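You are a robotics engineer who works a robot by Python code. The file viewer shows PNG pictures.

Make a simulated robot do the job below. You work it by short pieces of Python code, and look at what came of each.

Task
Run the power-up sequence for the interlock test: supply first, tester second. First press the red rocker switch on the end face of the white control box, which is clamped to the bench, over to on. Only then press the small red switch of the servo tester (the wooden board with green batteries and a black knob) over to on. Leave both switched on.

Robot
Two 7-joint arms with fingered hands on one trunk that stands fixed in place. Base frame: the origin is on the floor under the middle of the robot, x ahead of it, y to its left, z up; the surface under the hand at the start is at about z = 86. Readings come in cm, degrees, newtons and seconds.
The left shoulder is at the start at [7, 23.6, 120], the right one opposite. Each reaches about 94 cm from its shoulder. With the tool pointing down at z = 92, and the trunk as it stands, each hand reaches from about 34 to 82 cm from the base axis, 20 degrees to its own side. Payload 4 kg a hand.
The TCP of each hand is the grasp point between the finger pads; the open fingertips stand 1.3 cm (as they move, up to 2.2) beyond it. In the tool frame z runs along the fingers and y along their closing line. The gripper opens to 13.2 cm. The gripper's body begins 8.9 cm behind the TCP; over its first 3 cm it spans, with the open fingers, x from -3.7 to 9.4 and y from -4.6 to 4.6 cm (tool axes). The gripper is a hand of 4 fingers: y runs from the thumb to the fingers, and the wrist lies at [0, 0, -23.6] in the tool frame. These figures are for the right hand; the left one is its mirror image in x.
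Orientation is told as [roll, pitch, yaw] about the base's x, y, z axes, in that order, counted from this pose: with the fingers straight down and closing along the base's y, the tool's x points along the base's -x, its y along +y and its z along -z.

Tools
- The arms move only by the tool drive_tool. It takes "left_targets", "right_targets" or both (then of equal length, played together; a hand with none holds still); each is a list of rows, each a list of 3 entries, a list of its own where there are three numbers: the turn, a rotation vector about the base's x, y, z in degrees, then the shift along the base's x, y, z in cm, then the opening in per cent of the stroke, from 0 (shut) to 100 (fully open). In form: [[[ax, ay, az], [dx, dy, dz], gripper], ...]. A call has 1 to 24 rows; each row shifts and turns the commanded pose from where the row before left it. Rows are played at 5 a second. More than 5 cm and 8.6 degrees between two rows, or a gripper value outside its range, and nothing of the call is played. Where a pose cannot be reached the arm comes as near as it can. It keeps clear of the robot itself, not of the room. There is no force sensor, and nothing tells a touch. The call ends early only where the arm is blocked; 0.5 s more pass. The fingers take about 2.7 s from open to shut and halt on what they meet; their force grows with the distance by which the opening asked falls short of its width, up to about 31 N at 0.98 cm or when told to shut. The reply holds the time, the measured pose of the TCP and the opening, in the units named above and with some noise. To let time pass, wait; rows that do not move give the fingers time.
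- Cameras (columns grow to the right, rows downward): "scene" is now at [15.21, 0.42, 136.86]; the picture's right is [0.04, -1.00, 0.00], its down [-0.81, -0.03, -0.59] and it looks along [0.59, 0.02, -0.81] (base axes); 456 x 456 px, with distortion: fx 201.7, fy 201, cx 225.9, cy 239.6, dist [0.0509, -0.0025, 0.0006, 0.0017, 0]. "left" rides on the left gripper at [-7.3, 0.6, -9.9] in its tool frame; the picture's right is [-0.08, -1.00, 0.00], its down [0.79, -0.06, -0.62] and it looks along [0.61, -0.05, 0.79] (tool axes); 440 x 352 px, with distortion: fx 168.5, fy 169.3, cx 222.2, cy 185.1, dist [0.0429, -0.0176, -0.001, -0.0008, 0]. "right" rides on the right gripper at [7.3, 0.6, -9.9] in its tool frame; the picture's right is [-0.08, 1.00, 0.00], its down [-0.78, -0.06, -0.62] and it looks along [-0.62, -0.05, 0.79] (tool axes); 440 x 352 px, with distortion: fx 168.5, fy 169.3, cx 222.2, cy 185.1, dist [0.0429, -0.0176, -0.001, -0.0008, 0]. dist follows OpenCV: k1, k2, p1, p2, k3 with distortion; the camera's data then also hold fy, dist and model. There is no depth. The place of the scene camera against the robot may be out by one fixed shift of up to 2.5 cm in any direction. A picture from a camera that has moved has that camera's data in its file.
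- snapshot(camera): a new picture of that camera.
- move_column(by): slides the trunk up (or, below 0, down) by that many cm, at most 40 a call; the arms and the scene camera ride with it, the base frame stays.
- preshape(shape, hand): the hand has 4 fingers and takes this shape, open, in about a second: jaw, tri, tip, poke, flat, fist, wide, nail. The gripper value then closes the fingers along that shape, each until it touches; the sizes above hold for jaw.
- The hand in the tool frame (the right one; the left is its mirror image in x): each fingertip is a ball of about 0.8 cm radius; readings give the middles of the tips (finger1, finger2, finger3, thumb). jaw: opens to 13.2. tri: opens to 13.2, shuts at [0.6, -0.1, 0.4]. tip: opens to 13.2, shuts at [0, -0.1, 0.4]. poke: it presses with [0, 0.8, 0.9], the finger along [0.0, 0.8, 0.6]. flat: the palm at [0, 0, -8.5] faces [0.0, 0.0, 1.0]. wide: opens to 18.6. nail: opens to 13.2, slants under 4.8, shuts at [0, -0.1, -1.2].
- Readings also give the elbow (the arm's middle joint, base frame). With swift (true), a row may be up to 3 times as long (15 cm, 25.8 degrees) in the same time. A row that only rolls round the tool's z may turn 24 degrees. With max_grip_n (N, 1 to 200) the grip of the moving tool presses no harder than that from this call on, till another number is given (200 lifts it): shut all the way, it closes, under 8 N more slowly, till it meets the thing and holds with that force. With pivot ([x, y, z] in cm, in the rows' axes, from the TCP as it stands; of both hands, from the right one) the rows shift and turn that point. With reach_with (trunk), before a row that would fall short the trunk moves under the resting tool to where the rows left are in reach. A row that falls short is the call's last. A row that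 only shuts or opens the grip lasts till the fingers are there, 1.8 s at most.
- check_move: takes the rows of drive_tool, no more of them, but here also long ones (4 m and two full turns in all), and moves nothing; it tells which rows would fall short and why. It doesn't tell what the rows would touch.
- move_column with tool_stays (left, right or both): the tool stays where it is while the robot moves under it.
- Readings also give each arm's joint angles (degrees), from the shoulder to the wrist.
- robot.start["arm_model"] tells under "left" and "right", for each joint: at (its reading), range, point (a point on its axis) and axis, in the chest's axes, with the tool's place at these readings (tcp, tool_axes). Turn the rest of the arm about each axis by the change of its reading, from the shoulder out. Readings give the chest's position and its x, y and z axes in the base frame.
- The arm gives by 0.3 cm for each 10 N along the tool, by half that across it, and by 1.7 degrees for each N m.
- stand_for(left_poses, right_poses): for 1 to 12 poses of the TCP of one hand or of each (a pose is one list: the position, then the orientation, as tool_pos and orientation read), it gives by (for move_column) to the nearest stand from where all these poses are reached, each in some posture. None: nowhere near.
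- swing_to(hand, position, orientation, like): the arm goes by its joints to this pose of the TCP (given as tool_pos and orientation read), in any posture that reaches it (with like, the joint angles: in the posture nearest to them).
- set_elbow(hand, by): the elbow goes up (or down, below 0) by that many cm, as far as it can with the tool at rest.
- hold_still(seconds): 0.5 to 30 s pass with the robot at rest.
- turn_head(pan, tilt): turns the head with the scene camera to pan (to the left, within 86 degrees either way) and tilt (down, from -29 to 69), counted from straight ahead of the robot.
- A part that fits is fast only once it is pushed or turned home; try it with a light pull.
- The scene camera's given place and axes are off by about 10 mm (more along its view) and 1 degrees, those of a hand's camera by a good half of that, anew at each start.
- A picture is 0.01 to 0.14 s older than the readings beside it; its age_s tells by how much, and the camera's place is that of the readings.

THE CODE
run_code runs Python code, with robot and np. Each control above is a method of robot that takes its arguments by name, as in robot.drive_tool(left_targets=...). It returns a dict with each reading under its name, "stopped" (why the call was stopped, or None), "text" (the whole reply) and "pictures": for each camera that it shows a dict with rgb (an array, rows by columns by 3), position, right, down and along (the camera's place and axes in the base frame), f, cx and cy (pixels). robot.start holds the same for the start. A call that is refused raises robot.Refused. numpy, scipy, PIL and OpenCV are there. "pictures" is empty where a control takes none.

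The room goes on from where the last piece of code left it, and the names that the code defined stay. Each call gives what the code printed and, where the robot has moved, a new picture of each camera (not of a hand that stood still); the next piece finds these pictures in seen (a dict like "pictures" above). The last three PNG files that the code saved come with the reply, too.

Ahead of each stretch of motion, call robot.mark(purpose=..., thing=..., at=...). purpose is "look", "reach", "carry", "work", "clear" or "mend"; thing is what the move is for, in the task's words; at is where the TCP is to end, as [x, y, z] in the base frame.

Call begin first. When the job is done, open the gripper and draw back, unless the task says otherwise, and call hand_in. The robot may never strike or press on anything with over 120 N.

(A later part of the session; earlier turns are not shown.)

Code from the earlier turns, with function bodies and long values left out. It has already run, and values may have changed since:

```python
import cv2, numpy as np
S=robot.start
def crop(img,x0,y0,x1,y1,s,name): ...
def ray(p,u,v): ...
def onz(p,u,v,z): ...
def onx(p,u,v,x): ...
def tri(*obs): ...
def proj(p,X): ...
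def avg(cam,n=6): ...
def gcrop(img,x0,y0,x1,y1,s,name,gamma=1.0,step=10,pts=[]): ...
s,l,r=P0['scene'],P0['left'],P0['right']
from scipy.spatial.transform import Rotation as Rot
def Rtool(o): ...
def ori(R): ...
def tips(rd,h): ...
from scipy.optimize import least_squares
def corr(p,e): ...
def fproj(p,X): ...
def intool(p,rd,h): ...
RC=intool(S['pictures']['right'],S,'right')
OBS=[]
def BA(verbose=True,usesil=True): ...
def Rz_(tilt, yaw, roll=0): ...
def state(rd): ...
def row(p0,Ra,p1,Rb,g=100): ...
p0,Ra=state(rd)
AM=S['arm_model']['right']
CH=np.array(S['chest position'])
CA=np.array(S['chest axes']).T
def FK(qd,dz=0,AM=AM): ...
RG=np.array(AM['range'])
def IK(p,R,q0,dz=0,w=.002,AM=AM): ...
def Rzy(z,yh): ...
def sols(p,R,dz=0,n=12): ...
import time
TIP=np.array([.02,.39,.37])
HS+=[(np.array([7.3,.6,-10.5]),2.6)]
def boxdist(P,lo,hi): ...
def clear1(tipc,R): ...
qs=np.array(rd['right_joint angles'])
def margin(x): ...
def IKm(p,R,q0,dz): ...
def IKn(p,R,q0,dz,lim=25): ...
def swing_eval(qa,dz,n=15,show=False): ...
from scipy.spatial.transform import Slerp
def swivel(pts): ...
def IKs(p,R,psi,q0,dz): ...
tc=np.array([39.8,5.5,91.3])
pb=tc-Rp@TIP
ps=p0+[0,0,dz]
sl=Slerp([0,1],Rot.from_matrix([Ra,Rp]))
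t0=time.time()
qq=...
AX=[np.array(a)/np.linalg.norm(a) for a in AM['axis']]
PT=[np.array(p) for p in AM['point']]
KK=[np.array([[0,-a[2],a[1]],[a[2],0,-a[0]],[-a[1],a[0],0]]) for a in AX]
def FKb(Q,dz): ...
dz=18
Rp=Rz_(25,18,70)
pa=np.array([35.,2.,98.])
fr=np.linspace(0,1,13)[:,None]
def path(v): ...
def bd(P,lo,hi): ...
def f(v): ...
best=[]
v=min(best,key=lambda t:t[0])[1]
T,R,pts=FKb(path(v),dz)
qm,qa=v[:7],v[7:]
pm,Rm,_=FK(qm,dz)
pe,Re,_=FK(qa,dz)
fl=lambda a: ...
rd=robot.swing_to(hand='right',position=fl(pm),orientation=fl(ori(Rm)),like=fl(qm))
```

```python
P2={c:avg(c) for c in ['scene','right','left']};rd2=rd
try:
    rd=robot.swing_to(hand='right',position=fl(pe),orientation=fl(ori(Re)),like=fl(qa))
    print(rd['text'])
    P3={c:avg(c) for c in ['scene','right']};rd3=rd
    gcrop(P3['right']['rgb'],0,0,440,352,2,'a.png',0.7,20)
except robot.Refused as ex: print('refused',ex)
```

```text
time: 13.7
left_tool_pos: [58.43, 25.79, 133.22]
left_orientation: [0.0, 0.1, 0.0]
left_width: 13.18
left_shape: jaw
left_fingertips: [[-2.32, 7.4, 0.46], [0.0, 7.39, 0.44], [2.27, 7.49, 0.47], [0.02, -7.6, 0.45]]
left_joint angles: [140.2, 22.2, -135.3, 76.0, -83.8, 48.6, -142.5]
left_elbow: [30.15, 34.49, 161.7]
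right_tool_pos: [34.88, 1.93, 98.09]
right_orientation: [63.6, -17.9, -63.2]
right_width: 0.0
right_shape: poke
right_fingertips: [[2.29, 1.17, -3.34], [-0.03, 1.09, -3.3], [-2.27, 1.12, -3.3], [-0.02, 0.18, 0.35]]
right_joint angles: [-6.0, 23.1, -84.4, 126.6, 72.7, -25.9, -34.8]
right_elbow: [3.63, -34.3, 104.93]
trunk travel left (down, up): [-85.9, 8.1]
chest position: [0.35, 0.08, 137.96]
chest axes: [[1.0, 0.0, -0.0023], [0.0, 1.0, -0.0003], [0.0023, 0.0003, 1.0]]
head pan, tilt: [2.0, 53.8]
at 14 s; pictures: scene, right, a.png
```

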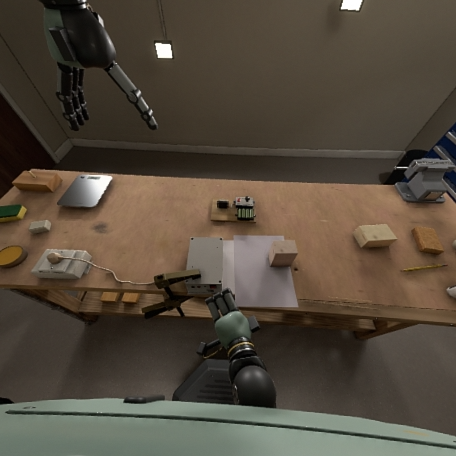

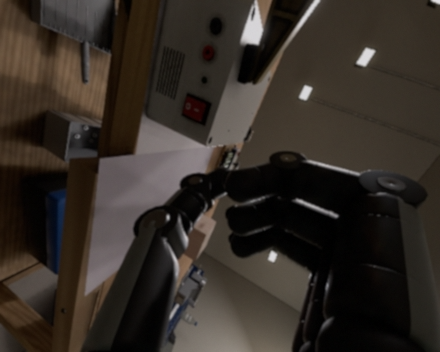

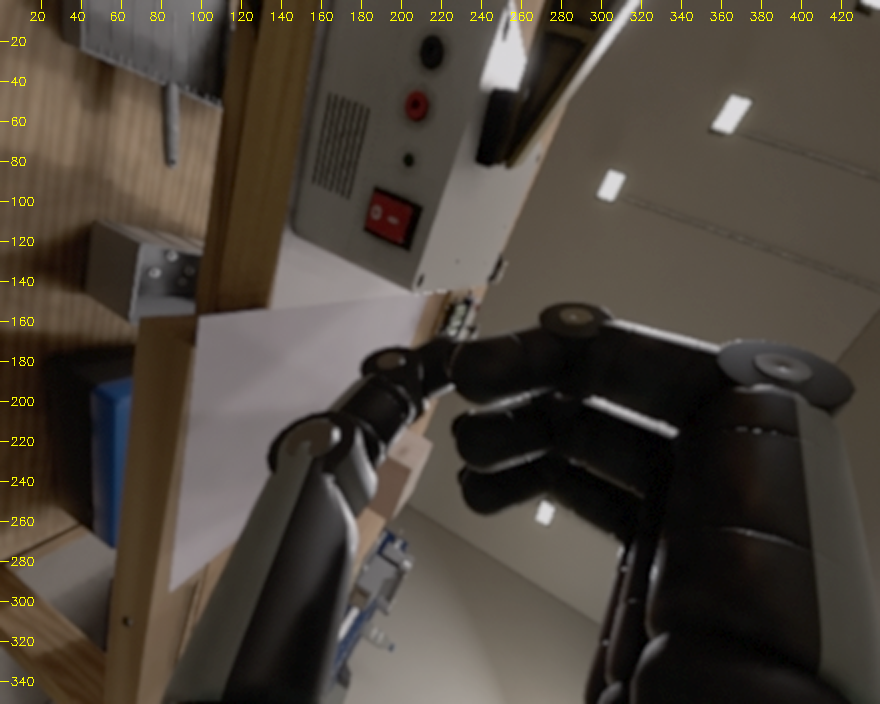

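```python
P3['right']=avg('right',12)
gcrop(P3['right']['rgb'],170,72,230,150,13,'a.png',0.6,5)
gcrop(P3['right']['rgb'],140,10,270,175,6,'b.png',0.7,10)
gcrop(P2['right']['rgb'],0,0,170,240,4,'c.png',0.7,10)
```

```text
at 14 s; pictures: a.png, b.png, c.png
```

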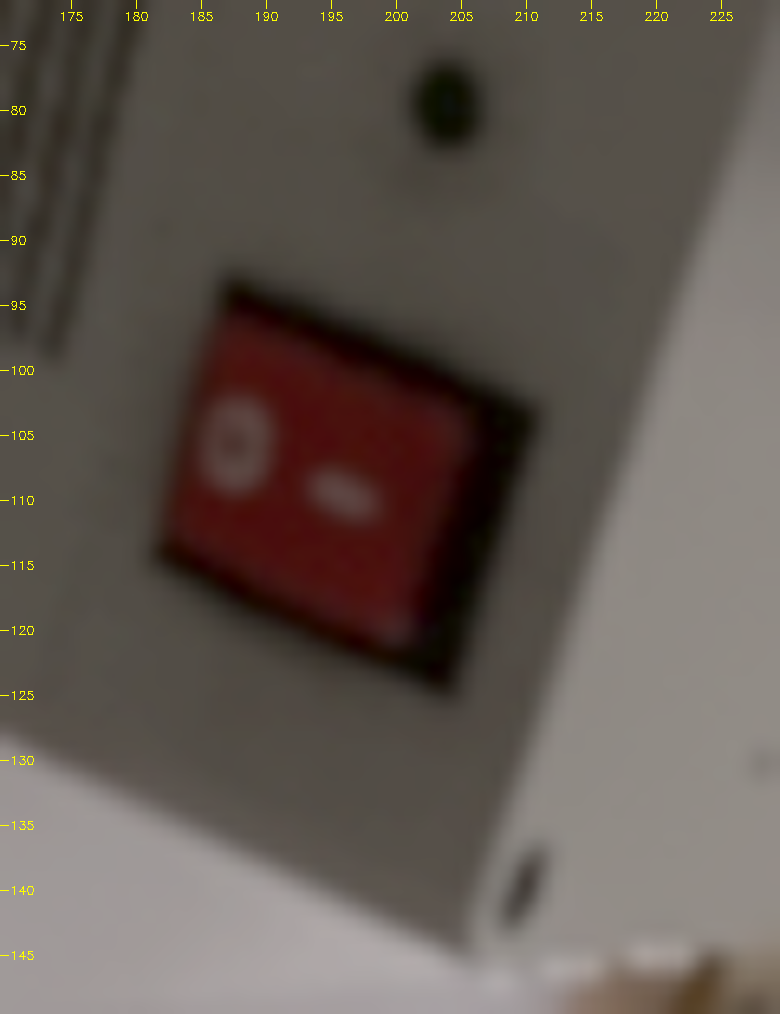

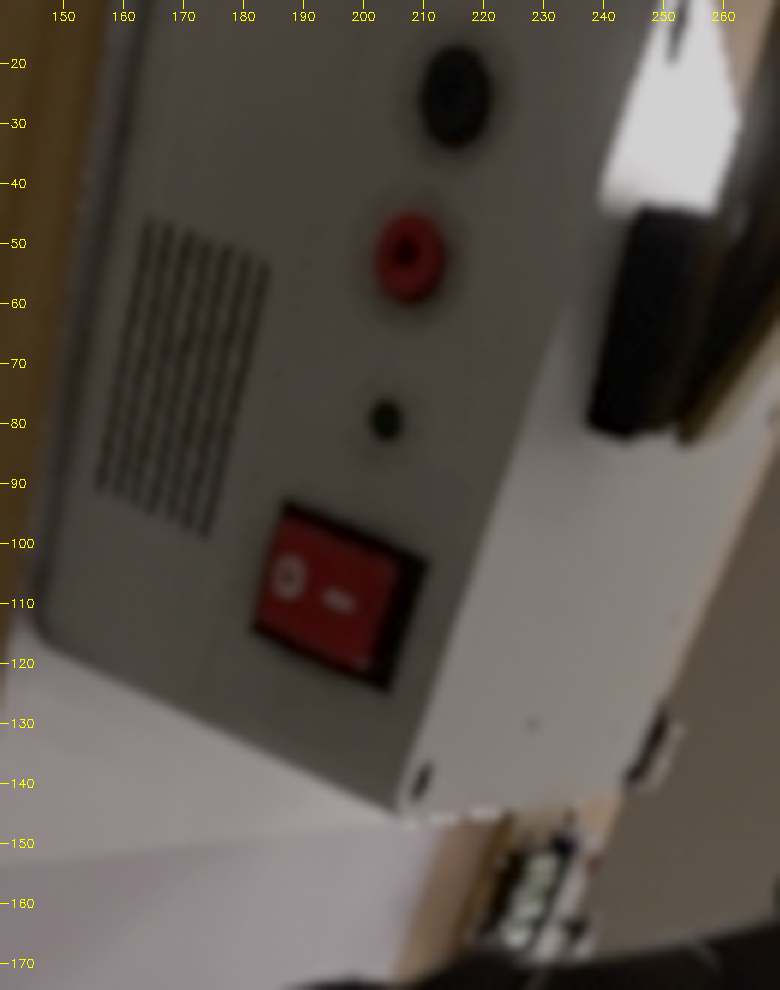

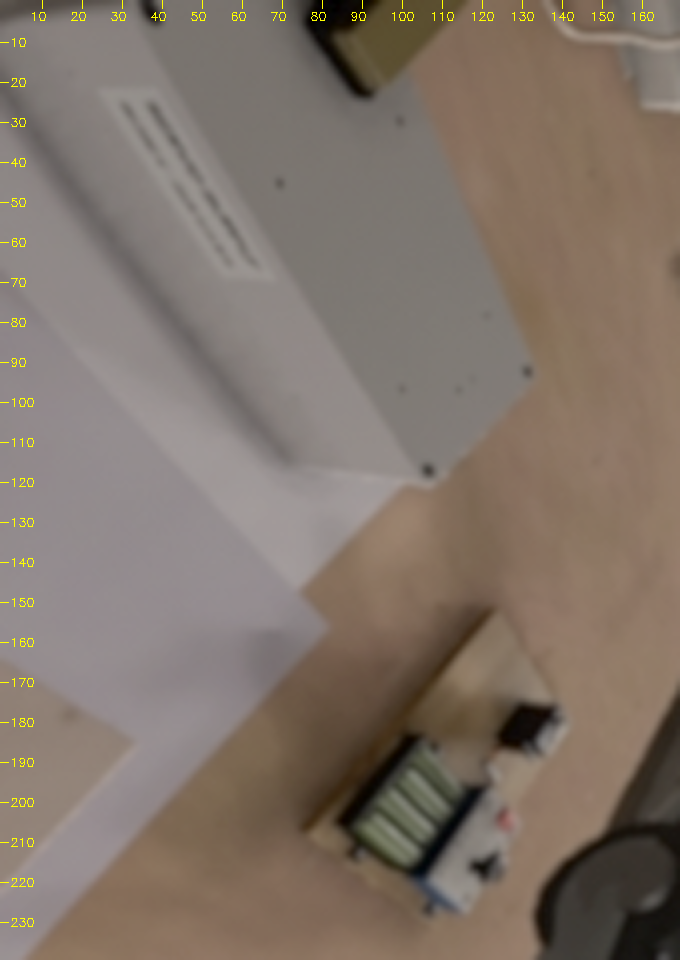

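```python
r2,r3=P2['right'],P3['right']
OBS+=[('screwFL','right',r2,(131.3,92.3)),('screwFR','right',r2,(106.4,117.1)),('d1','right',r2,(121.3,78.3)),('d2','right',r2,(100,96.5)),('d3','right',r2,(114.2,96.9)),
('paper','right',r2,(81.6,156.3)),('sw2','right',r2,(125.8,204.2)),
('d5','right',r2,(69.4,45.2)),('d5','scene',s,(214.3,235)),('d5','right',r3,(228.2,130.2)),('d5','right',r,(354,1.8)),
('d6','right',r2,(99.4,29.6)),('d6','left',l,(274.7,170.1)),
('screwNR','scene',s,(218.4,251.5)),('screwNR','right',r3,(209.8,139.8)),
('led','scene',s,(199.4,258.4)),('led','right',r3,(203.9,79.6)),
('redjack','scene',s,(191.5,259)),('redjack','right',r3,(207.6,52.3)),
('blkjack','scene',s,(184,259)),('blkjack','right',r3,(215.3,25.5)),
('paperNL','scene',s,(238.5,284.5)),('paperNL','right',r3,(98.5,157.5)),
('paperNR','scene',s,(318.6,285.6)),('paperNR','right',r3,(84,296))]
gcrop(P2['scene']['rgb'],175,190,335,315,6,'a.png',0.7,10)
gcrop(P2['left']['rgb'],230,0,410,175,5,'b.png',0.7,10)
gcrop(s['rgb'],225,260,335,300,9,'c.png',0.7,10)
E,X=BA()
```

```text
cost 15.080771525214095 rad 0.8172114546848815
scene [ 0.35  0.08 -0.1  -1.37 -0.52 -1.59] [0.26 0.31 0.12 0.34 0.25 0.15]
left [ 0.2   0.26  0.27 -0.25  0.21  0.  ] [0.26 0.27 0.33 0.44 0.43 0.38]
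right [-0.05 -0.19  0.66 -0.21 -0.27  0.11] [0.05 0.05 0.06 0.16 0.13 0.1 ]
blkjack [39.69 11.86 91.39] [0.25 0.11 0.16] [0.4, 0.1]
d1 [53.73 13.25 93.67] [0.11 0.11 0.18] [0.2, 0.0, 0.2, 0.2]
d2 [54.1   5.23 93.73] [0.11 0.1  0.17] [0.3, 0.2, 0.2, 0.2]
d3 [55.72  8.73 93.68] [0.11 0.1  0.17] [0.4, 0.0, 0.0, 0.2]
d4 [55.67  9.95 93.67] [0.12 0.1  0.19] [0.3, 0.1, 0.2]
d5 [46.1   4.72 93.8 ] [0.09 0.07 0.1 ] [0.2, 0.2, 0.5, 0.5]
d6 [45.72 12.91 93.61] [0.12 0.16 0.19] [0.1, 0.1]
knot [ 51.15 -24.44  86.19] [0.13 0.16 0.3 ] [0.2, 0.2]
led [39.92  7.98 91.71] [0.25 0.07 0.15] [0.1, 0.0]
paper [65.62 -0.64 85.91] [0.16 0.11 0.23] [0.4, 0.0, 0.4, 0.1]
paperNL [36.33 -2.33 85.47] [0.34 0.21 0.41] [0.8, 0.2]
paperNR [ 37.2  -23.46  85.8 ] [0.15 0.23 0.17] [0.2, 0.1]
redjack [39.83  9.99 91.34] [0.25 0.09 0.16] [0.3, 0.1]
screwFL [57.23 14.72 93.62] [0.13 0.12 0.19] [0.4, 0.2, 0.4, 0.3]
screwFR [57.71  4.14 93.67] [0.12 0.09 0.17] [0.4, 0.1, 0.2, 0.1]
screwNR [41.07  3.2  93.77] [0.22 0.07 0.11] [0.0, 0.0]
sw2 [83.64 -2.02 89.01] [0.5  0.18 0.46] [0.3, 0.2, 0.5]
[array([-0.4, -1.1]), array([-0.2, -0.9]), array([-0. , -0.1]), array([-0.3, -0.1]), array([-1.1,  0.3]), array([ 0. , -0.4]), array([ 0.2, -0.5])]
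at 14 s; pictures: a.png, b.png, c.png
```

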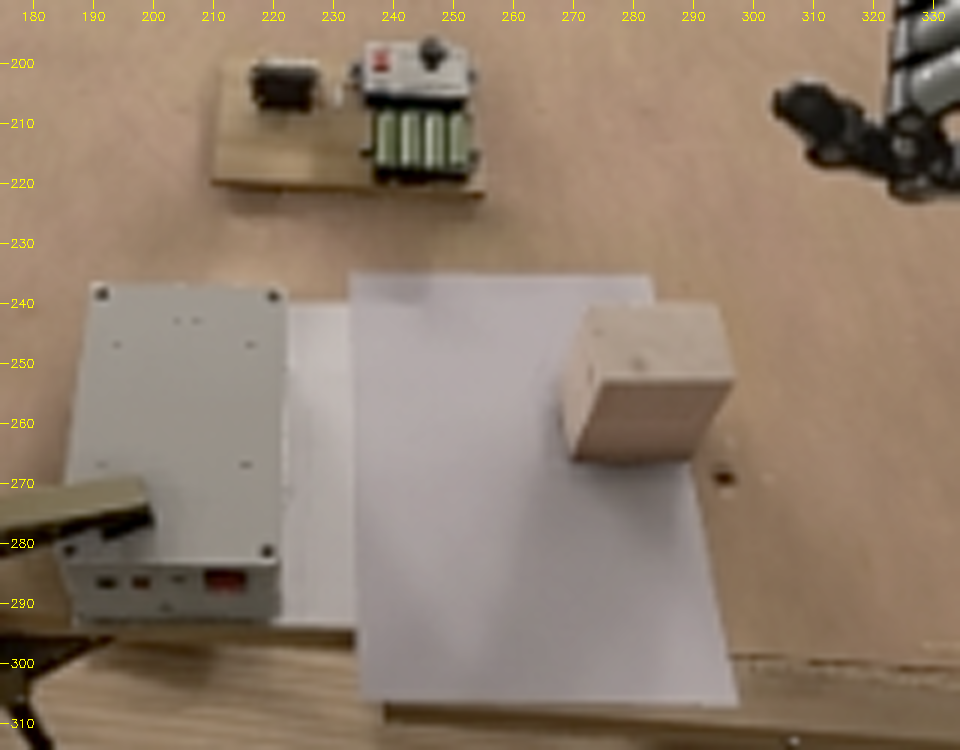

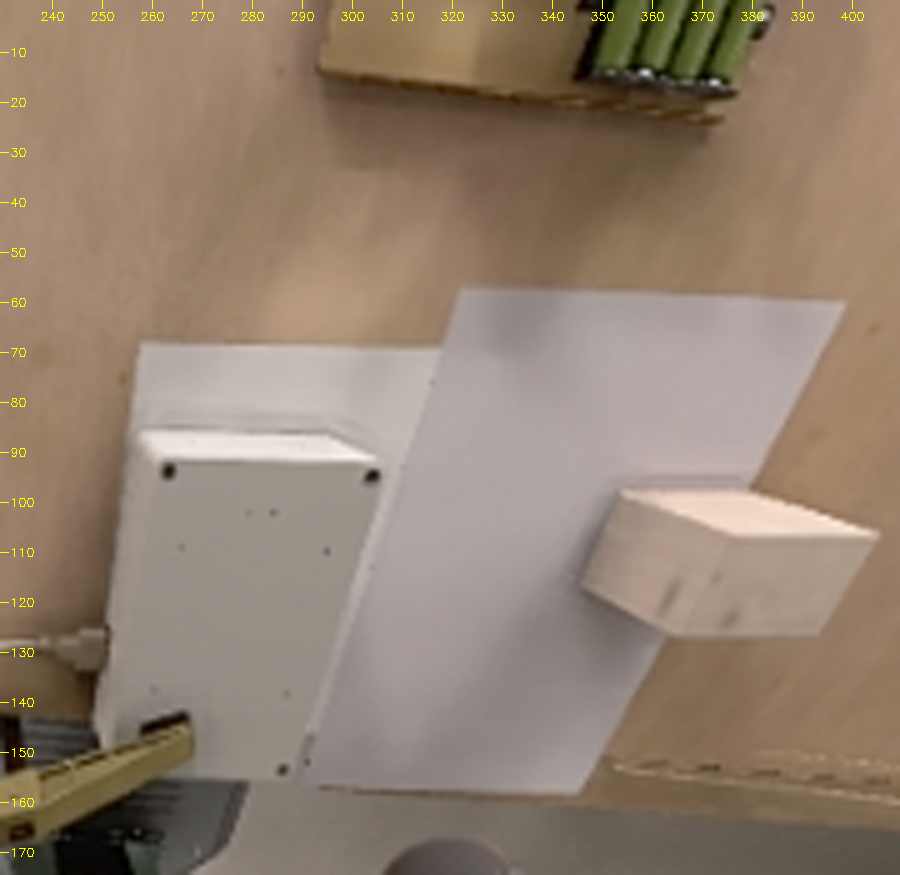

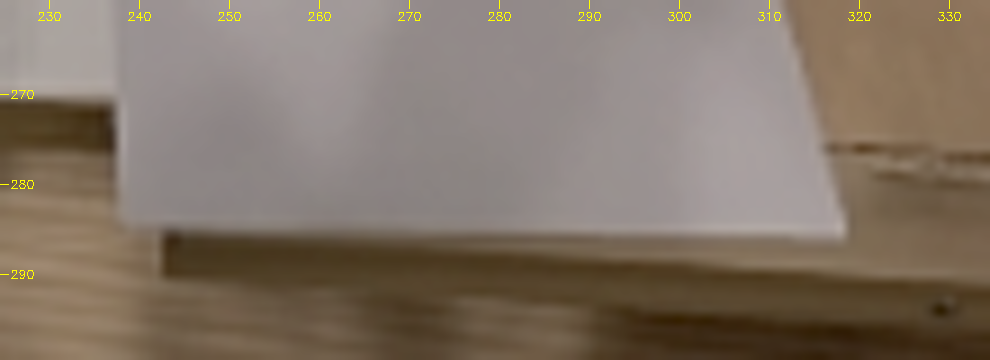

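```python
s2,l2=P2['scene'],P2['left']
OBS=[o for o in OBS if not(o[0]=='paperNL' and o[1]=='scene')]
OBS+=[('paperNL','scene',s,(237.9,284.8)),('paperNL','scene',s2,(234.2,306.2)),('paperNR','scene',s2,(297.6,306.8)),('paperNR','left',l2,(345.3,158.2)),
('screwFL','scene',s2,(191.3,238.3)),('screwFR','scene',s2,(220,238.8)),('screwNR','scene',s2,(218.9,281.3)),('d5','scene',s2,(215.3,266.8)),('d2','scene',s2,(216.1,246.9)),('knot','scene',s2,(295,269)),('sw2','scene',s2,(237.9,199.4)),('led','scene',s2,(204.2,286)),
('screwFL','left',l2,(263.1,93.6)),('screwFR','left',l2,(303.9,94.6)),('screwNR','left',l2,(285.9,153.4)),('d2','left',l2,(294.9,109.7)),('d5','left',l2,(286.8,138.1)),('paper','left',l2,(321.7,57))]
E,X=BA()
c3=corr(r3,E['right'])
print('top edge',[onz(c3,*uv,93.65).round(2) for uv in [(206,143),(218,106),(228,74)]])
def face(c,u,v,off=0,x0=40.3):
    o,d=ray(c,u,v);n=np.array([.9985,.055,0]);p=np.array([x0-off,5.3,91.5]);return (o+d*((p-o)@n)/(d@n)).round(2)
for n,uv,off in [('bez BL',(186.8,92.5),.1),('bez TL',(211.2,102.6),0),('bez TR',(204.6,125.3),0),('bez BR',(181,114.5),.1),('O',(187.6,105.7),.35),('I',(196,109.6),.55),('red TL',(206,104),.8),('red TR',(200.7,121),.8),('edge',(172,128.5),0),('edge',(200,143),0),('led',(203.9,79.6),.1)]:
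    print(n,face(c3,*uv,off))
cs=corr(s,E['scene'])
print(tri((cs,209.6,260.6),(c3,187.6,105.7)),tri((cs,206.3,257.7),(c3,206,104)),tri((cs,212.3,257.7),(c3,200.7,121)))
print(tri((cs,205.4,255.6),(c3,211.2,102.6)),tri((cs,213.4,255.6),(c3,204.6,125.3)))
```

```text
cost 20.044538884514044 rad 0.8158660156223636
scene [ 0.09  0.5   0.05 -0.88 -0.25 -1.54] [0.21 0.2  0.09 0.18 0.2  0.13]
left [ 0.29  0.44  0.23 -0.16  0.23 -0.45] [0.2  0.2  0.21 0.18 0.2  0.3 ]
right [-0.06 -0.21  0.66 -0.3  -0.22  0.12] [0.05 0.04 0.05 0.14 0.12 0.09]
blkjack [39.78 11.87 91.36] [0.24 0.11 0.15] [0.4, 0.1]
d1 [53.76 13.22 93.75] [0.1  0.1  0.15] [0.2, 0.1, 0.2, 0.3]
d2 [54.14  5.21 93.79] [0.09 0.08 0.13] [0.3, 0.1, 0.1, 0.2, 0.3, 0.3]
d3 [55.76  8.71 93.74] [0.1  0.09 0.14] [0.4, 0.0, 0.0, 0.2]
d4 [55.7   9.93 93.73] [0.1  0.1  0.16] [0.3, 0.1, 0.2]
d5 [46.14  4.72 93.83] [0.08 0.07 0.1 ] [0.3, 0.2, 0.8, 0.4, 0.5, 0.1]
d6 [45.76 12.84 93.71] [0.11 0.13 0.15] [0.1, 0.2]
knot [ 51.21 -24.42  86.19] [0.12 0.15 0.28] [0.4, 0.2, 0.2]
led [39.97  7.98 91.7 ] [0.19 0.06 0.12] [0.1, 0.1, 0.2]
paper [65.71 -0.6  85.9 ] [0.11 0.11 0.16] [0.6, 0.2, 0.4, 0.1, 0.2]
paperNL [36.   -2.13 85.89] [0.2  0.13 0.25] [0.2, 0.4, 0.5]
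paperNR [ 37.1  -23.28  85.93] [0.11 0.16 0.13] [0.5, 0.1, 0.2, 0.3]
redjack [39.91 10.   91.31] [0.24 0.09 0.15] [0.3, 0.1]
screwFL [57.26 14.7  93.7 ] [0.1  0.1  0.15] [0.3, 0.0, 0.3, 0.5, 0.2, 0.1]
screwFR [57.78  4.13 93.71] [0.1  0.09 0.13] [0.4, 0.1, 0.4, 0.2, 0.1, 0.5]
screwNR [41.04  3.21 93.79] [0.13 0.06 0.08] [0.1, 0.1, 0.2, 0.2]
sw2 [83.57 -2.08 89.26] [0.45 0.17 0.46] [0.6, 0.1, 0.8, 0.3]
[array([-0.6, -1.3]), array([-0.4, -1.2]), array([-0.2, -0.5]), array([-0.2, -0.3]), array([-0.7, -0.1]), array([-0.4, -0.5]), array([ 0.2, -0.6])]
top edge [array([40.71,  2.78, 93.65]), array([40.42,  6.45, 93.65]), array([40.15,  9.1 , 93.65])]
bez BL [40.14  6.43 90.29]
bez TL [40.24  6.48 92.97]
bez TR [40.35  4.35 93.02]
bez BR [40.25  4.35 90.27]
O [39.95  5.38 90.88]
I [39.75  5.36 91.95]
red TL [39.45  6.15 92.89]
red TR [39.54  4.61 92.87]
edge [40.45  2.65 89.59]
edge [40.45  2.56 93.13]
led [40.05  7.98 91.66]
(array([39.97,  5.41, 90.87]), [0.04, 0.04]) (array([39.7 ,  6.15, 92.77]), [0.01, 0.01]) (array([39.8 ,  4.63, 92.76]), [0.03, 0.03])
(array([40.16,  6.44, 93.  ]), [0.03, 0.03]) (array([40.23,  4.39, 93.08]), [0.03, 0.03])
at 14 s; pictures: none, as the robot has not moved
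```

```python
def meas(n=6):
    rs=[robot.snapshot(camera='right') for i in range(n)]
    if 'right_tool_pos' not in rs[0]: return None
    return np.mean([x['right_tool_pos'] for x in rs],0),Rot.from_matrix([Rtool(x['right_orientation']) for x in rs]).mean().as_matrix()
print(meas(2))
def rows_along(P,Rs,g=100): return [row(P[i],Rs[i],P[i+1],Rs[i+1],g) for i in range(len(P)-1)]
def ease(n): t=np.linspace(0,1,n+1);return .5*t+.5*(3*t*t-2*t**3)
def bez(ctrl,t):
    c=[np.array(x,float) for x in ctrl]
    while len(c)>1:c=[(1-t)*a+t*b for a,b in zip(c[:-1],c[1:])]
    return c[0]
def curve(ctrl,Ra,Rb,n):
    ts=np.clip(ease(n),0,1);sl=Slerp([0,1],Rot.from_matrix([Ra,Rb]))
    return [bez(ctrl,t) for t in ts],[sl(t).as_matrix() for t in ts]
TIP=np.array(rd['right_fingertips'][3])
pc,Rc=state(rd)
n1=np.array([.9985,.055,0])
tip_end=np.array([39.55,5.36,92.35])
tip_so=tip_end-2.6*n1
pso=tip_so-Rp@TIP;pend=tip_end-Rp@TIP
P,Rs=curve([pc,pso-1.6*n1,pso],Rc,Rp,6)
rows=rows_along(P,Rs)
print(robot.check_move(right_targets=rows+[row(pso,Rp,pend,Rp)])['text'])
print(clear1(tip_end,Rp),pso,pend)
```

```text
None
every row is in reach
right fingertips at the last pose, as now bent (base frame): [[35.6, 6.6, 94.0], [36.6, 4.7, 94.7], [37.6, 2.7, 95.4], [39.5, 5.3, 92.3]]
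1.3318629812854426 [36.59469975  5.05531796 92.33841975] [39.19079975  5.19831796 92.33841975]
at 14 s; pictures: scene
```

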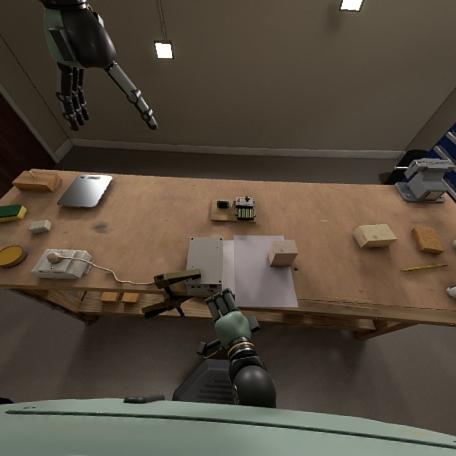

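```python
robot.mark(purpose='reach',thing='red rocker switch on the white control box',at=fl(pso))
rd=robot.drive_tool(right_targets=rows);print(rd['text'])
P4={c:avg(c,8) for c in ['right']};rd4=rd
c4=corr(P4['right'],E['right'])
chk=[X['led'],X['redjack'],[39.97,5.41,90.87],[39.75,5.36,91.95],[40.24,6.46,92.99],[40.14,6.43,90.29],tips(rd,'right')[3]]
print(tips(rd,'right')[3],[fproj(c4,Y).round(1) for Y in chk])
gcrop(P4['right']['rgb'],170,70,290,210,7,'a.png',0.55,10,[fproj(c4,Y) for Y in chk])
```

```text
time: 15.3
left_tool_pos: [58.44, 25.83, 133.21]
left_orientation: [0.0, 0.1, 0.0]
left_width: 13.18
left_shape: jaw
left_fingertips: [[-2.32, 7.4, 0.46], [0.0, 7.39, 0.44], [2.27, 7.49, 0.47], [0.02, -7.6, 0.45]]
left_joint angles: [140.1, 22.3, -135.2, 76.1, -83.7, 48.6, -142.4]
left_elbow: [29.82, 34.62, 161.86]
right_tool_pos: [36.6, 5.03, 92.25]
right_orientation: [63.6, -17.9, -63.2]
right_width: 0.0
right_shape: poke
right_fingertips: [[2.29, 1.17, -3.34], [-0.03, 1.09, -3.3], [-2.27, 1.12, -3.3], [-0.02, 0.18, 0.35]]
right_joint angles: [-6.4, 18.6, -79.9, 112.4, 64.0, -23.5, -24.3]
right_elbow: [3.93, -31.66, 104.17]
right joints allow a turn about the tool's z of: [210.0, -150.0]
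trunk travel left (down, up): [-85.9, 8.1]
chest position: [0.38, 0.08, 138.01]
chest axes: [[1.0, 0.0, -0.0024], [0.0, 1.0, -0.0006], [0.0024, 0.0006, 1.0]]
head pan, tilt: [2.0, 53.8]
[36.95906657  5.19198571 92.26148158] [array([242.8, 141.1]), array([248.9, 114.5]), array([222.5, 164.8]), array([232.3, 170.9]), array([249.4, 163.9]), array([221.7, 151.4]), array([225.5, 180.3])]
at 15 s; pictures: scene, right, a.png
```

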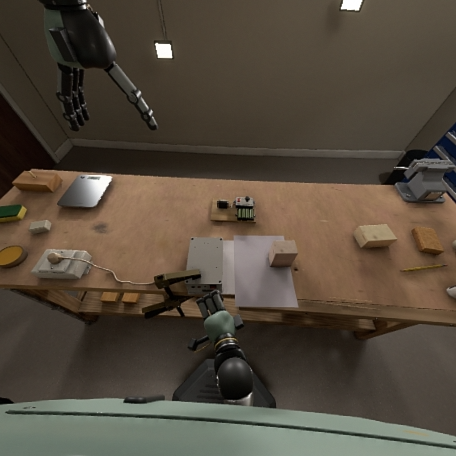

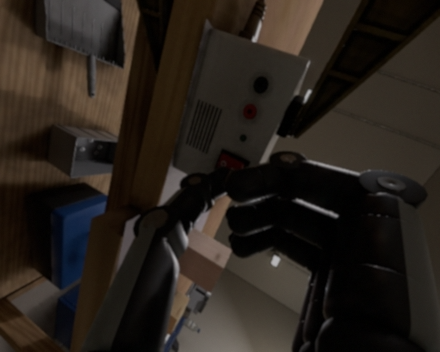

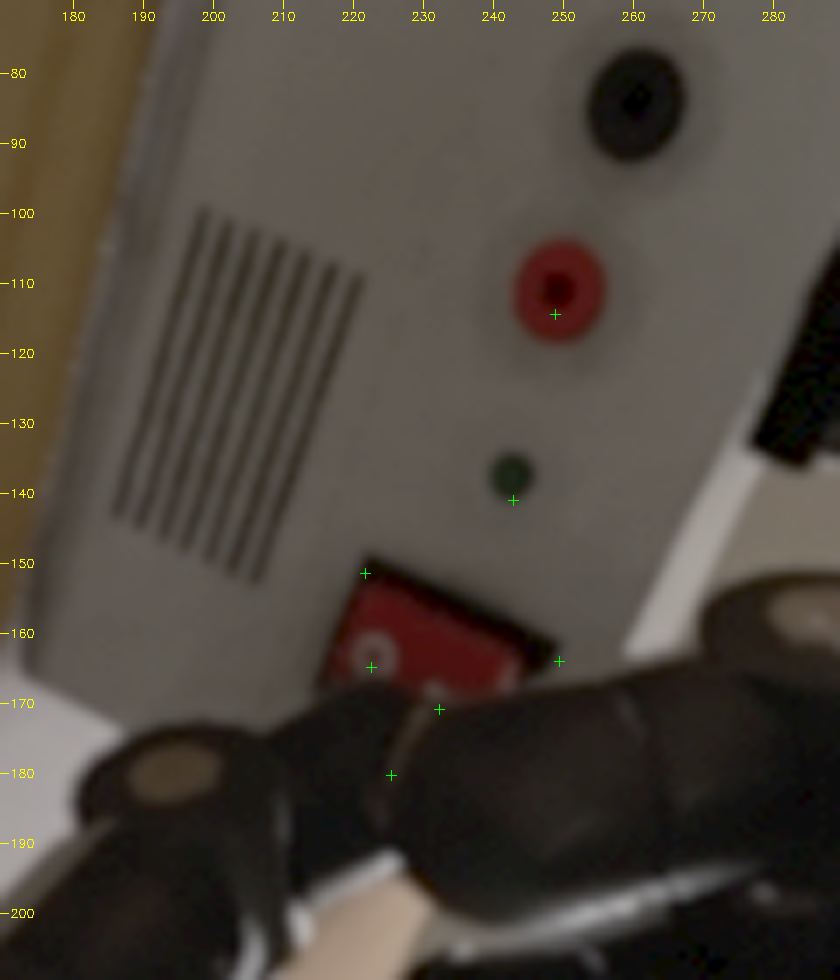

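```python
r4=P4['right']
OBS+=[('led','right',r4,(242.6,137.5)),('redjack','right',r4,(249.4,111.1)),('blkjack','right',r4,(260.3,84.4)),
('O','right',r3,(187.6,105.7)),('O','right',r4,(222.8,163.1)),
('bezBL','right',r3,(186.8,92.5)),('bezBL','right',r4,(222,148.5)),
('bezTL','right',r3,(211.2,102.6)),('bezTL','right',r4,(249.8,161.6)),
('vent1','right',r3,(164.6,45.6)),('vent1','right',r4,(198.7,99)),('vent2','right',r3,(173.5,99)),('vent2','right',r4,(206,153))]
E,X=BA()
for rr,p in [(rd3,r3),(rd4,r4),(rd2,r2)]:
    q=intool(p,rr,'right');print(q['position'].round(2),q['along'].round(4),q['right'].round(4))
```

```text
cost 39.70781674561311 rad 0.8268882875037539
scene [-0.05  0.43  0.08 -0.89 -0.23 -1.4 ] [0.2  0.19 0.09 0.18 0.19 0.13]
left [ 0.35  0.65  0.32 -0.07  0.19 -0.65] [0.2  0.2  0.21 0.18 0.19 0.32]
right [-0.13 -0.2   0.67 -0.16  0.01  0.34] [0.05 0.05 0.06 0.14 0.12 0.09]
O [40.36  5.46 90.69] [0.21 0.06 0.1 ] [0.6, 0.5]
bezBL [40.74  6.57 89.99] [0.23 0.06 0.12] [0.7, 0.6]
bezTL [40.6   6.58 92.85] [0.21 0.05 0.08] [0.6, 0.5]
blkjack [40.1  12.17 91.17] [0.24 0.1  0.11] [0.5, 1.8, 1.0]
d1 [53.67 13.3  93.96] [0.1  0.1  0.15] [0.2, 0.0, 0.1, 0.2]
d2 [54.06  5.32 93.95] [0.09 0.08 0.13] [0.3, 0.1, 0.1, 0.3, 0.3, 0.3]
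d3 [55.67  8.81 93.92] [0.1  0.09 0.14] [0.4, 0.0, 0.1, 0.2]
d4 [55.62 10.02 93.93] [0.1  0.09 0.16] [0.2, 0.1, 0.1]
d5 [46.08  4.83 93.98] [0.08 0.07 0.11] [0.2, 0.1, 1.6, 0.6, 0.5, 0.1]
d6 [45.69 12.91 93.89] [0.1  0.13 0.16] [0.0, 0.0]
knot [ 51.12 -24.22  86.3 ] [0.12 0.15 0.29] [0.4, 0.3, 0.2]
led [40.26  8.18 91.51] [0.17 0.08 0.08] [0.3, 1.5, 0.5, 0.7]
paper [65.6  -0.43 86.06] [0.12 0.11 0.16] [0.8, 0.1, 0.3, 0.1, 0.1]
paperNL [35.97 -2.01 85.97] [0.19 0.12 0.23] [0.1, 0.2, 0.3]
paperNR [ 37.18 -23.13  85.87] [0.12 0.16 0.14] [0.4, 0.2, 0.2, 0.5]
redjack [40.2  10.23 91.16] [0.22 0.08 0.1 ] [0.4, 1.4, 0.8]
screwFL [57.16 14.78 93.92] [0.1  0.09 0.15] [0.1, 0.1, 0.2, 0.3, 0.3, 0.1]
screwFR [57.69  4.25 93.86] [0.1  0.08 0.14] [0.4, 0.1, 0.3, 0.3, 0.2, 0.4]
screwNR [41.03  3.27 93.81] [0.13 0.07 0.08] [0.5, 0.3, 0.4, 0.2]
sw2 [83.26 -2.01 89.57] [0.44 0.17 0.44] [0.5, 0.1, 0.9, 0.3]
vent1 [40.92  9.66 86.19] [0.25 0.07 0.17] [0.7, 0.6]
vent2 [40.92  5.51 88.61] [0.24 0.06 0.13] [0.6, 0.5]
[array([-0.4, -0.8]), array([-0.2, -0.7]), array([-0. ,  0.1]), array([0.1, 0.1]), array([-0.3, -0. ]), array([ 0.2, -0.6]), array([ 0.7, -0.6])]
[  7.18   0.57 -10.06] [-0.6144 -0.047   0.7876] [-0.0767  0.997  -0.0003]
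[  7.47   0.63 -10.05] [-0.6138 -0.0474  0.788 ] [-0.0767  0.997   0.0003]
[ 7.51  0.66 -9.92] [-0.6139 -0.048   0.7879] [-0.077   0.997   0.0008]
at 15 s; pictures: none, as the robot has not moved
```

```python
for i in range(4):
    o=robot.snapshot(camera='right');p=o['pictures']['right'];print(o['text'][:80].replace('\n',' | '),p['position'],p['along'],p['age_s'])
print(seen['right']['position'],seen['right']['along'],rd['pictures']['right']['position'] if 'right' in rd['pictures'] else None,r4['position'])
print(rd3['pictures'].keys(),r3['position'],rd3['pictures'].get('right',{}).get('position'))
for rr in (rd3,rd4,rd2,S):
    p_,R_=state(rr);print((p_+R_@[7.32,.63,-9.9]).round(2))
print(r2['position'],r['position'])
```

```text
taken [24.91  8.82 94.74] [ 0.929  -0.3204 -0.1851] 0.021
taken [24.91  8.82 94.74] [ 0.929  -0.3204 -0.1851] 0.021
taken [24.91  8.82 94.74] [ 0.929  -0.3204 -0.1851] 0.021
taken [24.91  8.82 94.74] [ 0.929  -0.3204 -0.1851] 0.021
[24.91  8.82 94.74] [ 0.929  -0.3204 -0.1851] None [24.91  8.82 94.74]
dict_keys([]) [ 23.29   5.45 100.63] None
[ 23.39   5.64 100.57]
[25.11  8.74 94.73]
[ 38.02 -24.3  123.65]
[ 49.95 -16.06 133.19]
[ 37.83 -24.27 123.66] [ 49.95 -16.03 133.18]
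at 15 s; pictures: none, as the robot has not moved
```

```python
CAMT=dict(position=np.array([7.32,.63,-9.9]),right=np.array([-.0765,.9971,0]),down=np.array([-.7864,-.0603,-.6148]),along=np.array([-.6130,-.0470,.7887]))
def fromtool(p,rr,rot=False):
    t,R=state(rr);q=dict(p);q['position']=t+R@CAMT['position']
    if rot:
        for k in ['right','down','along']:q[k]=R@CAMT[k]
    return q
OBS0=list(OBS)
mp={id(r2):fromtool(r2,rd2),id(r3):fromtool(r3,rd3),id(r4):fromtool(r4,rd4)}
OBS=[(n,c,mp.get(id(p),p),uv) for n,c,p,uv in OBS0]
RC=dict(RC);RC.update(CAMT)
E,X=BA()
```

```text
cost 21.220023996224988 rad 0.8078098980953868
scene [-0.24  0.53  0.12 -0.77 -0.03 -1.29] [0.2  0.19 0.09 0.18 0.19 0.13]
left [ 0.26  0.18  0.05 -0.16  0.08 -0.25] [0.19 0.18 0.21 0.18 0.19 0.28]
right [ 0.05 -0.26  0.65 -0.51 -0.43  0.27] [0.04 0.04 0.05 0.14 0.1  0.08]
O [39.91  5.57 90.95] [0.17 0.05 0.08] [0.2, 0.2]
bezBL [40.23  6.63 90.3 ] [0.18 0.05 0.09] [0.1, 0.1]
bezTL [40.2   6.64 93.01] [0.18 0.05 0.07] [0.3, 0.3]
blkjack [39.94 12.07 91.33] [0.14 0.06 0.07] [0.2, 0.4, 0.3]
d1 [53.99 13.3  93.66] [0.1  0.1  0.13] [0.2, 0.1, 0.3, 0.4]
d2 [54.35  5.28 93.71] [0.09 0.08 0.12] [0.3, 0.1, 0.1, 0.0, 0.3, 0.3]
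d3 [55.98  8.78 93.66] [0.09 0.09 0.13] [0.4, 0.0, 0.1, 0.2]
d4 [55.92 10.   93.64] [0.1  0.09 0.15] [0.3, 0.1, 0.2]
d5 [46.34  4.85 93.74] [0.08 0.06 0.08] [0.3, 0.3, 0.3, 0.1, 0.5, 0.2]
d6 [45.99 12.97 93.64] [0.1  0.13 0.14] [0.1, 0.2]
knot [ 51.3  -24.41  86.06] [0.12 0.14 0.27] [0.4, 0.2, 0.2]
led [40.17  8.17 91.63] [0.13 0.05 0.07] [0.1, 0.3, 0.1, 0.3]
paper [65.91 -0.61 85.77] [0.11 0.11 0.15] [0.5, 0.1, 0.5, 0.2, 0.3]
paperNL [36.16 -1.94 85.77] [0.21 0.14 0.26] [0.3, 0.5, 0.5]
paperNR [ 37.13 -23.17  85.8 ] [0.1  0.16 0.13] [0.5, 0.1, 0.2, 0.3]
redjack [40.01 10.17 91.32] [0.14 0.05 0.07] [0.2, 0.3, 0.3]
screwFL [57.51 14.77 93.61] [0.1  0.1  0.14] [0.3, 0.1, 0.4, 0.5, 0.2, 0.1]
screwFR [57.99  4.18 93.62] [0.09 0.08 0.12] [0.4, 0.1, 0.5, 0.2, 0.2, 0.4]
screwNR [41.21  3.39 93.75] [0.13 0.06 0.08] [0.1, 0.1, 0.2, 0.2]
sw2 [83.82 -2.17 89.21] [0.48 0.17 0.51] [0.7, 0.1, 1.2, 0.2]
vent1 [40.23  9.56 86.78] [0.19 0.06 0.13] [0.2, 0.2]
vent2 [40.38  5.61 88.98] [0.18 0.05 0.1 ] [0.0, 0.0]
[array([-0.8, -0.8]), array([-0.6, -0.7]), array([-0.4,  0.1]), array([-0. ,  0.1]), array([-0.2, -0.1]), array([-0.3, -0.5]), array([ 0.5, -0.6])]
at 15 s; pictures: none, as the robot has not moved
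```

```python
pc,Rc=state(rd)
tip_end=np.array([39.55,5.56,92.35])
d=tip_end-tips(rd,'right')[3];print(d)
robot.mark(purpose='work',thing='red rocker switch on the white control box',at=fl(pc+d))
z3=[0,0,0]
rows=[[z3,fl([.9,d[1]-.09,d[2]]),100],[z3,[.7,.04,0],100],[z3,[.55,.03,0],100],[z3,fl([d[0]-2.15,.02,0]),100]]
rd=robot.drive_tool(right_targets=rows);print(rd['text'])
print(tips(rd,'right')[3])
P5={'right':avg('right',6)};rd5=rd
gcrop(P5['right']['rgb'],170,70,310,210,7,'a.png',0.55,10)
```

```text
[2.59093343 0.36801429 0.08851842]
time: 16.6
left_tool_pos: [58.3, 25.68, 133.18]
left_orientation: [0.0, 0.1, 0.0]
left_width: 13.18
left_shape: jaw
left_fingertips: [[-2.32, 7.4, 0.46], [0.0, 7.39, 0.44], [2.27, 7.49, 0.47], [0.02, -7.6, 0.45]]
left_joint angles: [139.9, 22.1, -135.4, 75.8, -83.7, 48.7, -142.6]
left_elbow: [30.11, 34.59, 161.91]
right_tool_pos: [38.76, 5.26, 92.38]
right_orientation: [63.5, -17.8, -63.1]
right_width: 0.0
right_shape: poke
right_fingertips: [[2.29, 1.17, -3.34], [-0.03, 1.09, -3.3], [-2.27, 1.12, -3.3], [0.04, 0.07, 0.27]]
right_joint angles: [-4.2, 17.9, -77.8, 111.3, 61.5, -26.2, -22.9]
right_elbow: [5.22, -31.47, 103.98]
right joints allow a turn about the tool's z of: [210.0, -160.0]
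trunk travel left (down, up): [-85.9, 8.1]
chest position: [0.2, 0.12, 138.03]
chest axes: [[1.0, -0.0001, -0.0009], [0.0001, 1.0, -0.0001], [0.0009, 0.0001, 1.0]]
head pan, tilt: [2.0, 53.8]
[38.99410831  5.4016534  92.31271245]
at 17 s; pictures: scene, right, a.png
```

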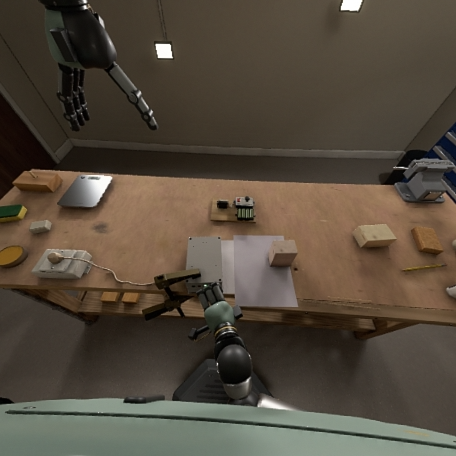

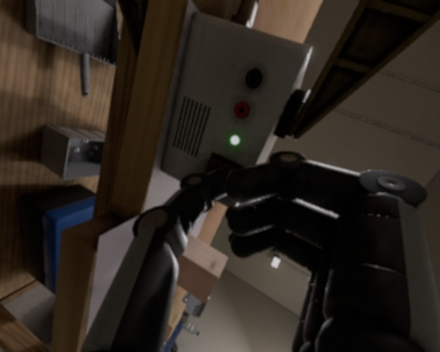

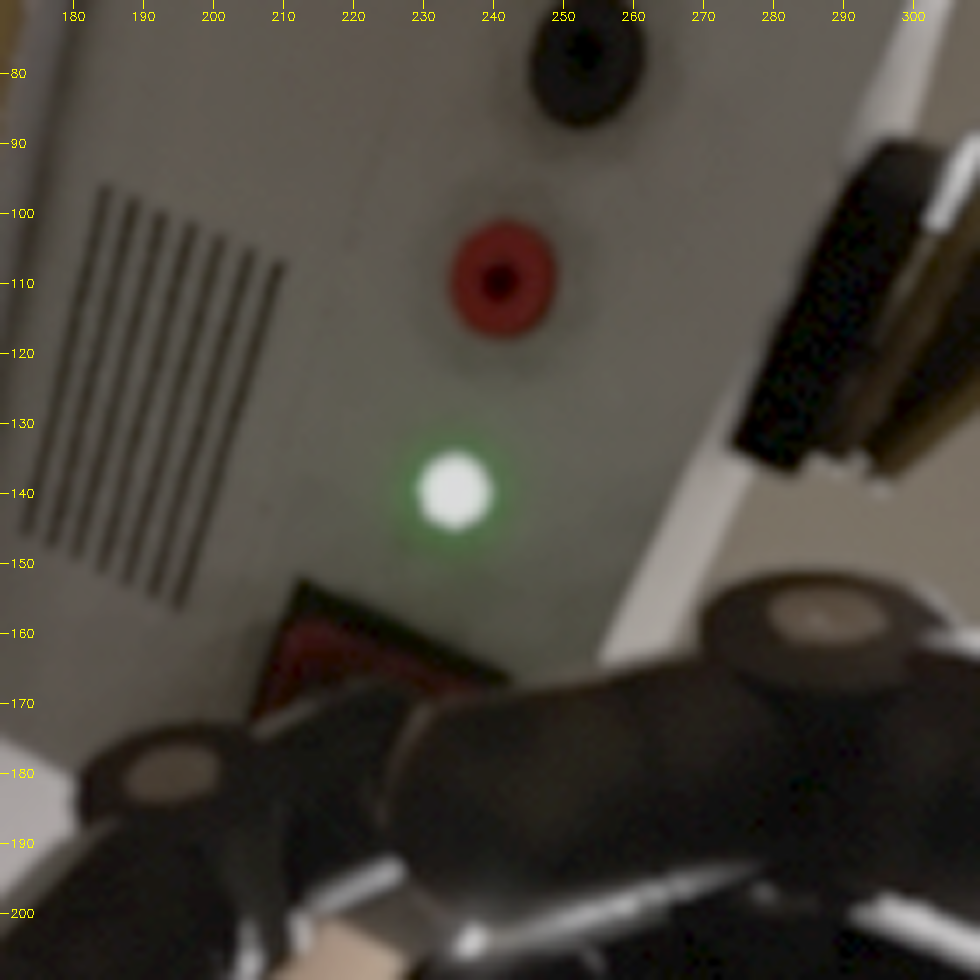

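```python
cr,cr2,cs,cs2,cl2=corr(r,E['right']),corr(mp[id(r2)],E['right']),corr(s,E['scene']),corr(s2,E['scene']),corr(l2,E['left'])
print('knob',tri((cr,262.6,183.5),(cr2,122,216.3),(cs,251.6,162),(cs2,246.4,197.7)))
print('block corners',tri((cr,233.4,94),(cr2,33.5,185),(cs,286.3,203),(cs2,272.6,240),(cl2,375,106.6)))
print('tester near-left top',tri((cr,279.3,171.3),(cs,237.6,170.3),(cr2,119.5,196.5)),'far right',tri((cr,253.3,186.7),(cs,257.6,162),(cr2,115.5,227.5)))
print('servo',tri((cr,300.5,175),(cs,223,164),(cr2,136,183)))
SW2=np.array([83.7,-2.15,89.4])
def clear2(tc,R):
    t=tc-R@TIP;o={}
    for nme,lo,hi in [('tester',[80.5,-8.5,86],[86,-.8,89.2]),('knob',[83.3,-7,86],[85.8,-4.6,91.2]),('bat',[74.5,-8.5,86],[80.5,-1.5,88.8]),('servo',[81.5,2,86],[85.5,8,91]),('bench',[40,-80,80],[100,80,87])]:
        o[nme]=round(float(min(boxdist(t+R@c,np.array(lo),np.array(hi))-r_ for c,r_ in HS)),1)
    return o
qn=np.array(rd['right_joint angles'])
for roll in (180,200,215,230,270):
  for tilt in (55,):
    R=Rz_(tilt,15,roll);tc=SW2+[0,0,.9]
    x,e=IKn(tc-R@TIP,R,np.array([70,20,-60,40,0,-40,90.]),0)
    print(roll,tilt,'n',(R.T@[0,0,-1]).round(2),clear2(tc,R),x.round(0),round(e,2),'elbow',FK(x,0)[2][3].round(0),'cam',(tc+R@[7.3,.6,-9.9]).round(1))
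```

```text
knob (array([84.17, -6.01, 90.09]), [0.09, 0.33, 0.25, 0.16])
block corners (array([ 57.03, -14.49,  95.76]), [0.04, 0.17, 0.22, 0.13, 0.25])
tester near-left top (array([81.42, -0.9 , 87.9 ]), [0.25, 0.46, 0.52]) far right (array([86.58, -8.69, 88.44]), [0.06, 0.39, 0.33])
servo (array([81.57,  4.79, 90.21]), [0.25, 0.5, 0.62])
180 55 n [-0.57 -0.    0.82] {'tester': 1.1, 'knob': 0.3, 'bat': 1.6, 'servo': 2.0, 'bench': 3.3} [ 63.  -3. -26.  42. -38. -61. 137.] 0.0 elbow [ 39. -20. 107.] cam [ 84.1  -2.7 102.6]
200 55 n [-0.54  0.2   0.82] {'tester': 0.7, 'knob': 0.3, 'bat': 1.1, 'servo': 2.0, 'bench': 2.9} [ 60.  -5. -20.  45. -31. -65. 147.] 0.0 elbow [ 38. -19. 106.] cam [ 84.3  -5.2 102.2]
215 55 n [-0.47  0.33  0.82] {'tester': 0.7, 'knob': 0.6, 'bat': 0.8, 'servo': 2.2, 'bench': 2.6} [ 57.  -8. -15.  48. -19. -69. 148.] 0.0 elbow [ 38. -18. 104.] cam [ 83.9  -6.9 101.6]
230 55 n [-0.37  0.44  0.82] {'tester': 0.8, 'knob': 0.3, 'bat': 0.8, 'servo': 2.4, 'bench': 2.6} [ 56. -11. -11.  49.  -7. -70. 149.] 0.0 elbow [ 37. -16. 104.] cam [ 83.1  -8.5 100.8]
270 55 n [-0.    0.57  0.82] {'tester': 0.7, 'knob': 1.3, 'bat': 1.0, 'servo': 2.4, 'bench': 2.8} [ 57. -20.  -1.  46.  25. -67. 152.] 0.0 elbow [ 36. -12. 105.] cam [ 79.6 -10.8  98.1]
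at 17 s; pictures: none, as the robot has not moved
```

```python
TIP=np.array([-.02,.18,.35])
def clear2(tc,R):
    t=tc-R@TIP;o={}
    for nme,lo,hi in [('tester',[81,-8.8,86],[86.6,-.8,88.7]),('knob',[83.2,-7,86],[85.2,-5,90.6]),('bat',[74.5,-8.8,86],[81,-1.5,88.6]),('servo',[80.5,2,86],[84.5,8,90.6]),('bench',[40,-80,80],[100,80,87])]:
        o[nme]=round(float(min(boxdist(t+R@c,np.array(lo),np.array(hi))-r_ for c,r_ in HS)),1)
    return o
SW2=np.array([83.7,-2.15,89.0])
pc,Rc=state(rd)
for roll in (-30,-45,-60,-75,225):
  for tilt in (57,):
    R=Rz_(tilt,15,roll);tc=SW2+[0,0,.8]
    x,e=IKn(tc-R@TIP,R,np.array([80,15,-70,40,-40,-40,-90. if roll<0 else 150]),-2)
    print(roll,tilt,'n',(R.T@[0,0,-1]).round(2),clear2(tc,R),x.round(0),round(e,2),'elbow',FK(x,-2)[2][3].round(0),'cam',(tc+R@[7.3,.6,-9.9]).round(1))
    pA=pc+[-2.5,-.2,.5];pB=np.array([40,2,106.]);RB=Rz_(32,16,70+(roll-70)*.2);pC=tc-R@TIP+[0,0,20]-7*R[:,2];pD=tc-R@TIP+[0,0,20]
    o=robot.check_move(right_targets=[row(pc,Rc,pA,Rc),row(pA,Rc,pB,RB),row(pB,RB,pC,R),row(pC,R,pD,R)])
    print('    ',o['text'].split('\n')[0])
```

```text
-30 57 n [0.47 0.27 0.84] {'tester': 1.5, 'knob': 0.8, 'bat': 0.7, 'servo': 1.1, 'bench': 2.3} [ 79.  -2. -53.  27. -55. -38. -44.] 0.0 elbow [ 41. -20. 114.] cam [73.9 -8.  94.5]
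     right hand would fall short: row 2, 3, 4 (row 2: the arm would meet the robot's body; short by 4.5 cm and 6.0 degrees; another posture of the arm reaches the last pose; with reach_with the robot looks for a place from which the rows are in reach)
-45 57 n [0.39 0.39 0.84] {'tester': 1.3, 'knob': 1.1, 'bat': 0.6, 'servo': 0.8, 'bench': 2.2} [ 77.  -2. -46.  28. -54. -43. -64.] 0.0 elbow [ 41. -20. 113.] cam [75.2 -9.3 95.1]
     right hand would fall short: row 2, 3, 4 (row 2: the arm would meet the robot's body; short by 4.5 cm and 7.0 degrees; another posture of the arm reaches the last pose; with reach_with the robot looks for a place from which the rows are in reach)
-60 57 n [0.27 0.47 0.84] {'tester': 1.2, 'knob': 1.5, 'bat': 0.6, 'servo': 0.8, 'bench': 2.2} [ 79.  -2. -50.  27. -55. -40. -76.] 0.0 elbow [ 41. -20. 113.] cam [ 76.7 -10.3  95.8]
     right hand would fall short: row 2, 3, 4 (row 2: the arm would meet the robot's body; short by 4.4 cm and 9.0 degrees; another posture of the arm reaches the last pose; with reach_with the robot looks for a place from which the rows are in reach)
-75 57 n [0.14 0.53 0.84] {'tester': 1.0, 'knob': 1.5, 'bat': 0.8, 'servo': 1.4, 'bench': 2.4} [ 81.  -2. -58.  25. -56. -33. -86.] 0.0 elbow [ 41. -19. 114.] cam [ 78.3 -10.7  96.8]
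     right hand would fall short: row 2, 3, 4 (row 2: the arm would meet the robot's body; short by 4.4 cm and 9.0 degrees; another posture of the arm reaches the last pose; with reach_with the robot looks for a place from which the rows are in reach)
225 57 n [-0.39  0.39  0.84] {'tester': 1.2, 'knob': 0.4, 'bat': 0.6, 'servo': 2.3, 'bench': 2.2} [ 59. -10. -12.  46. -14. -72. 151.] 0.0 elbow [ 38. -17. 103.] cam [ 83.8  -7.9 100.7]
     right hand would fall short: row 2, 3, 4 (row 2: the arm would meet the robot's body; short by 4.5 cm and 10.0 degrees; another posture of the arm reaches the last pose; with reach_with the robot looks for a place from which the rows are in reach)
at 17 s; pictures: scene
```

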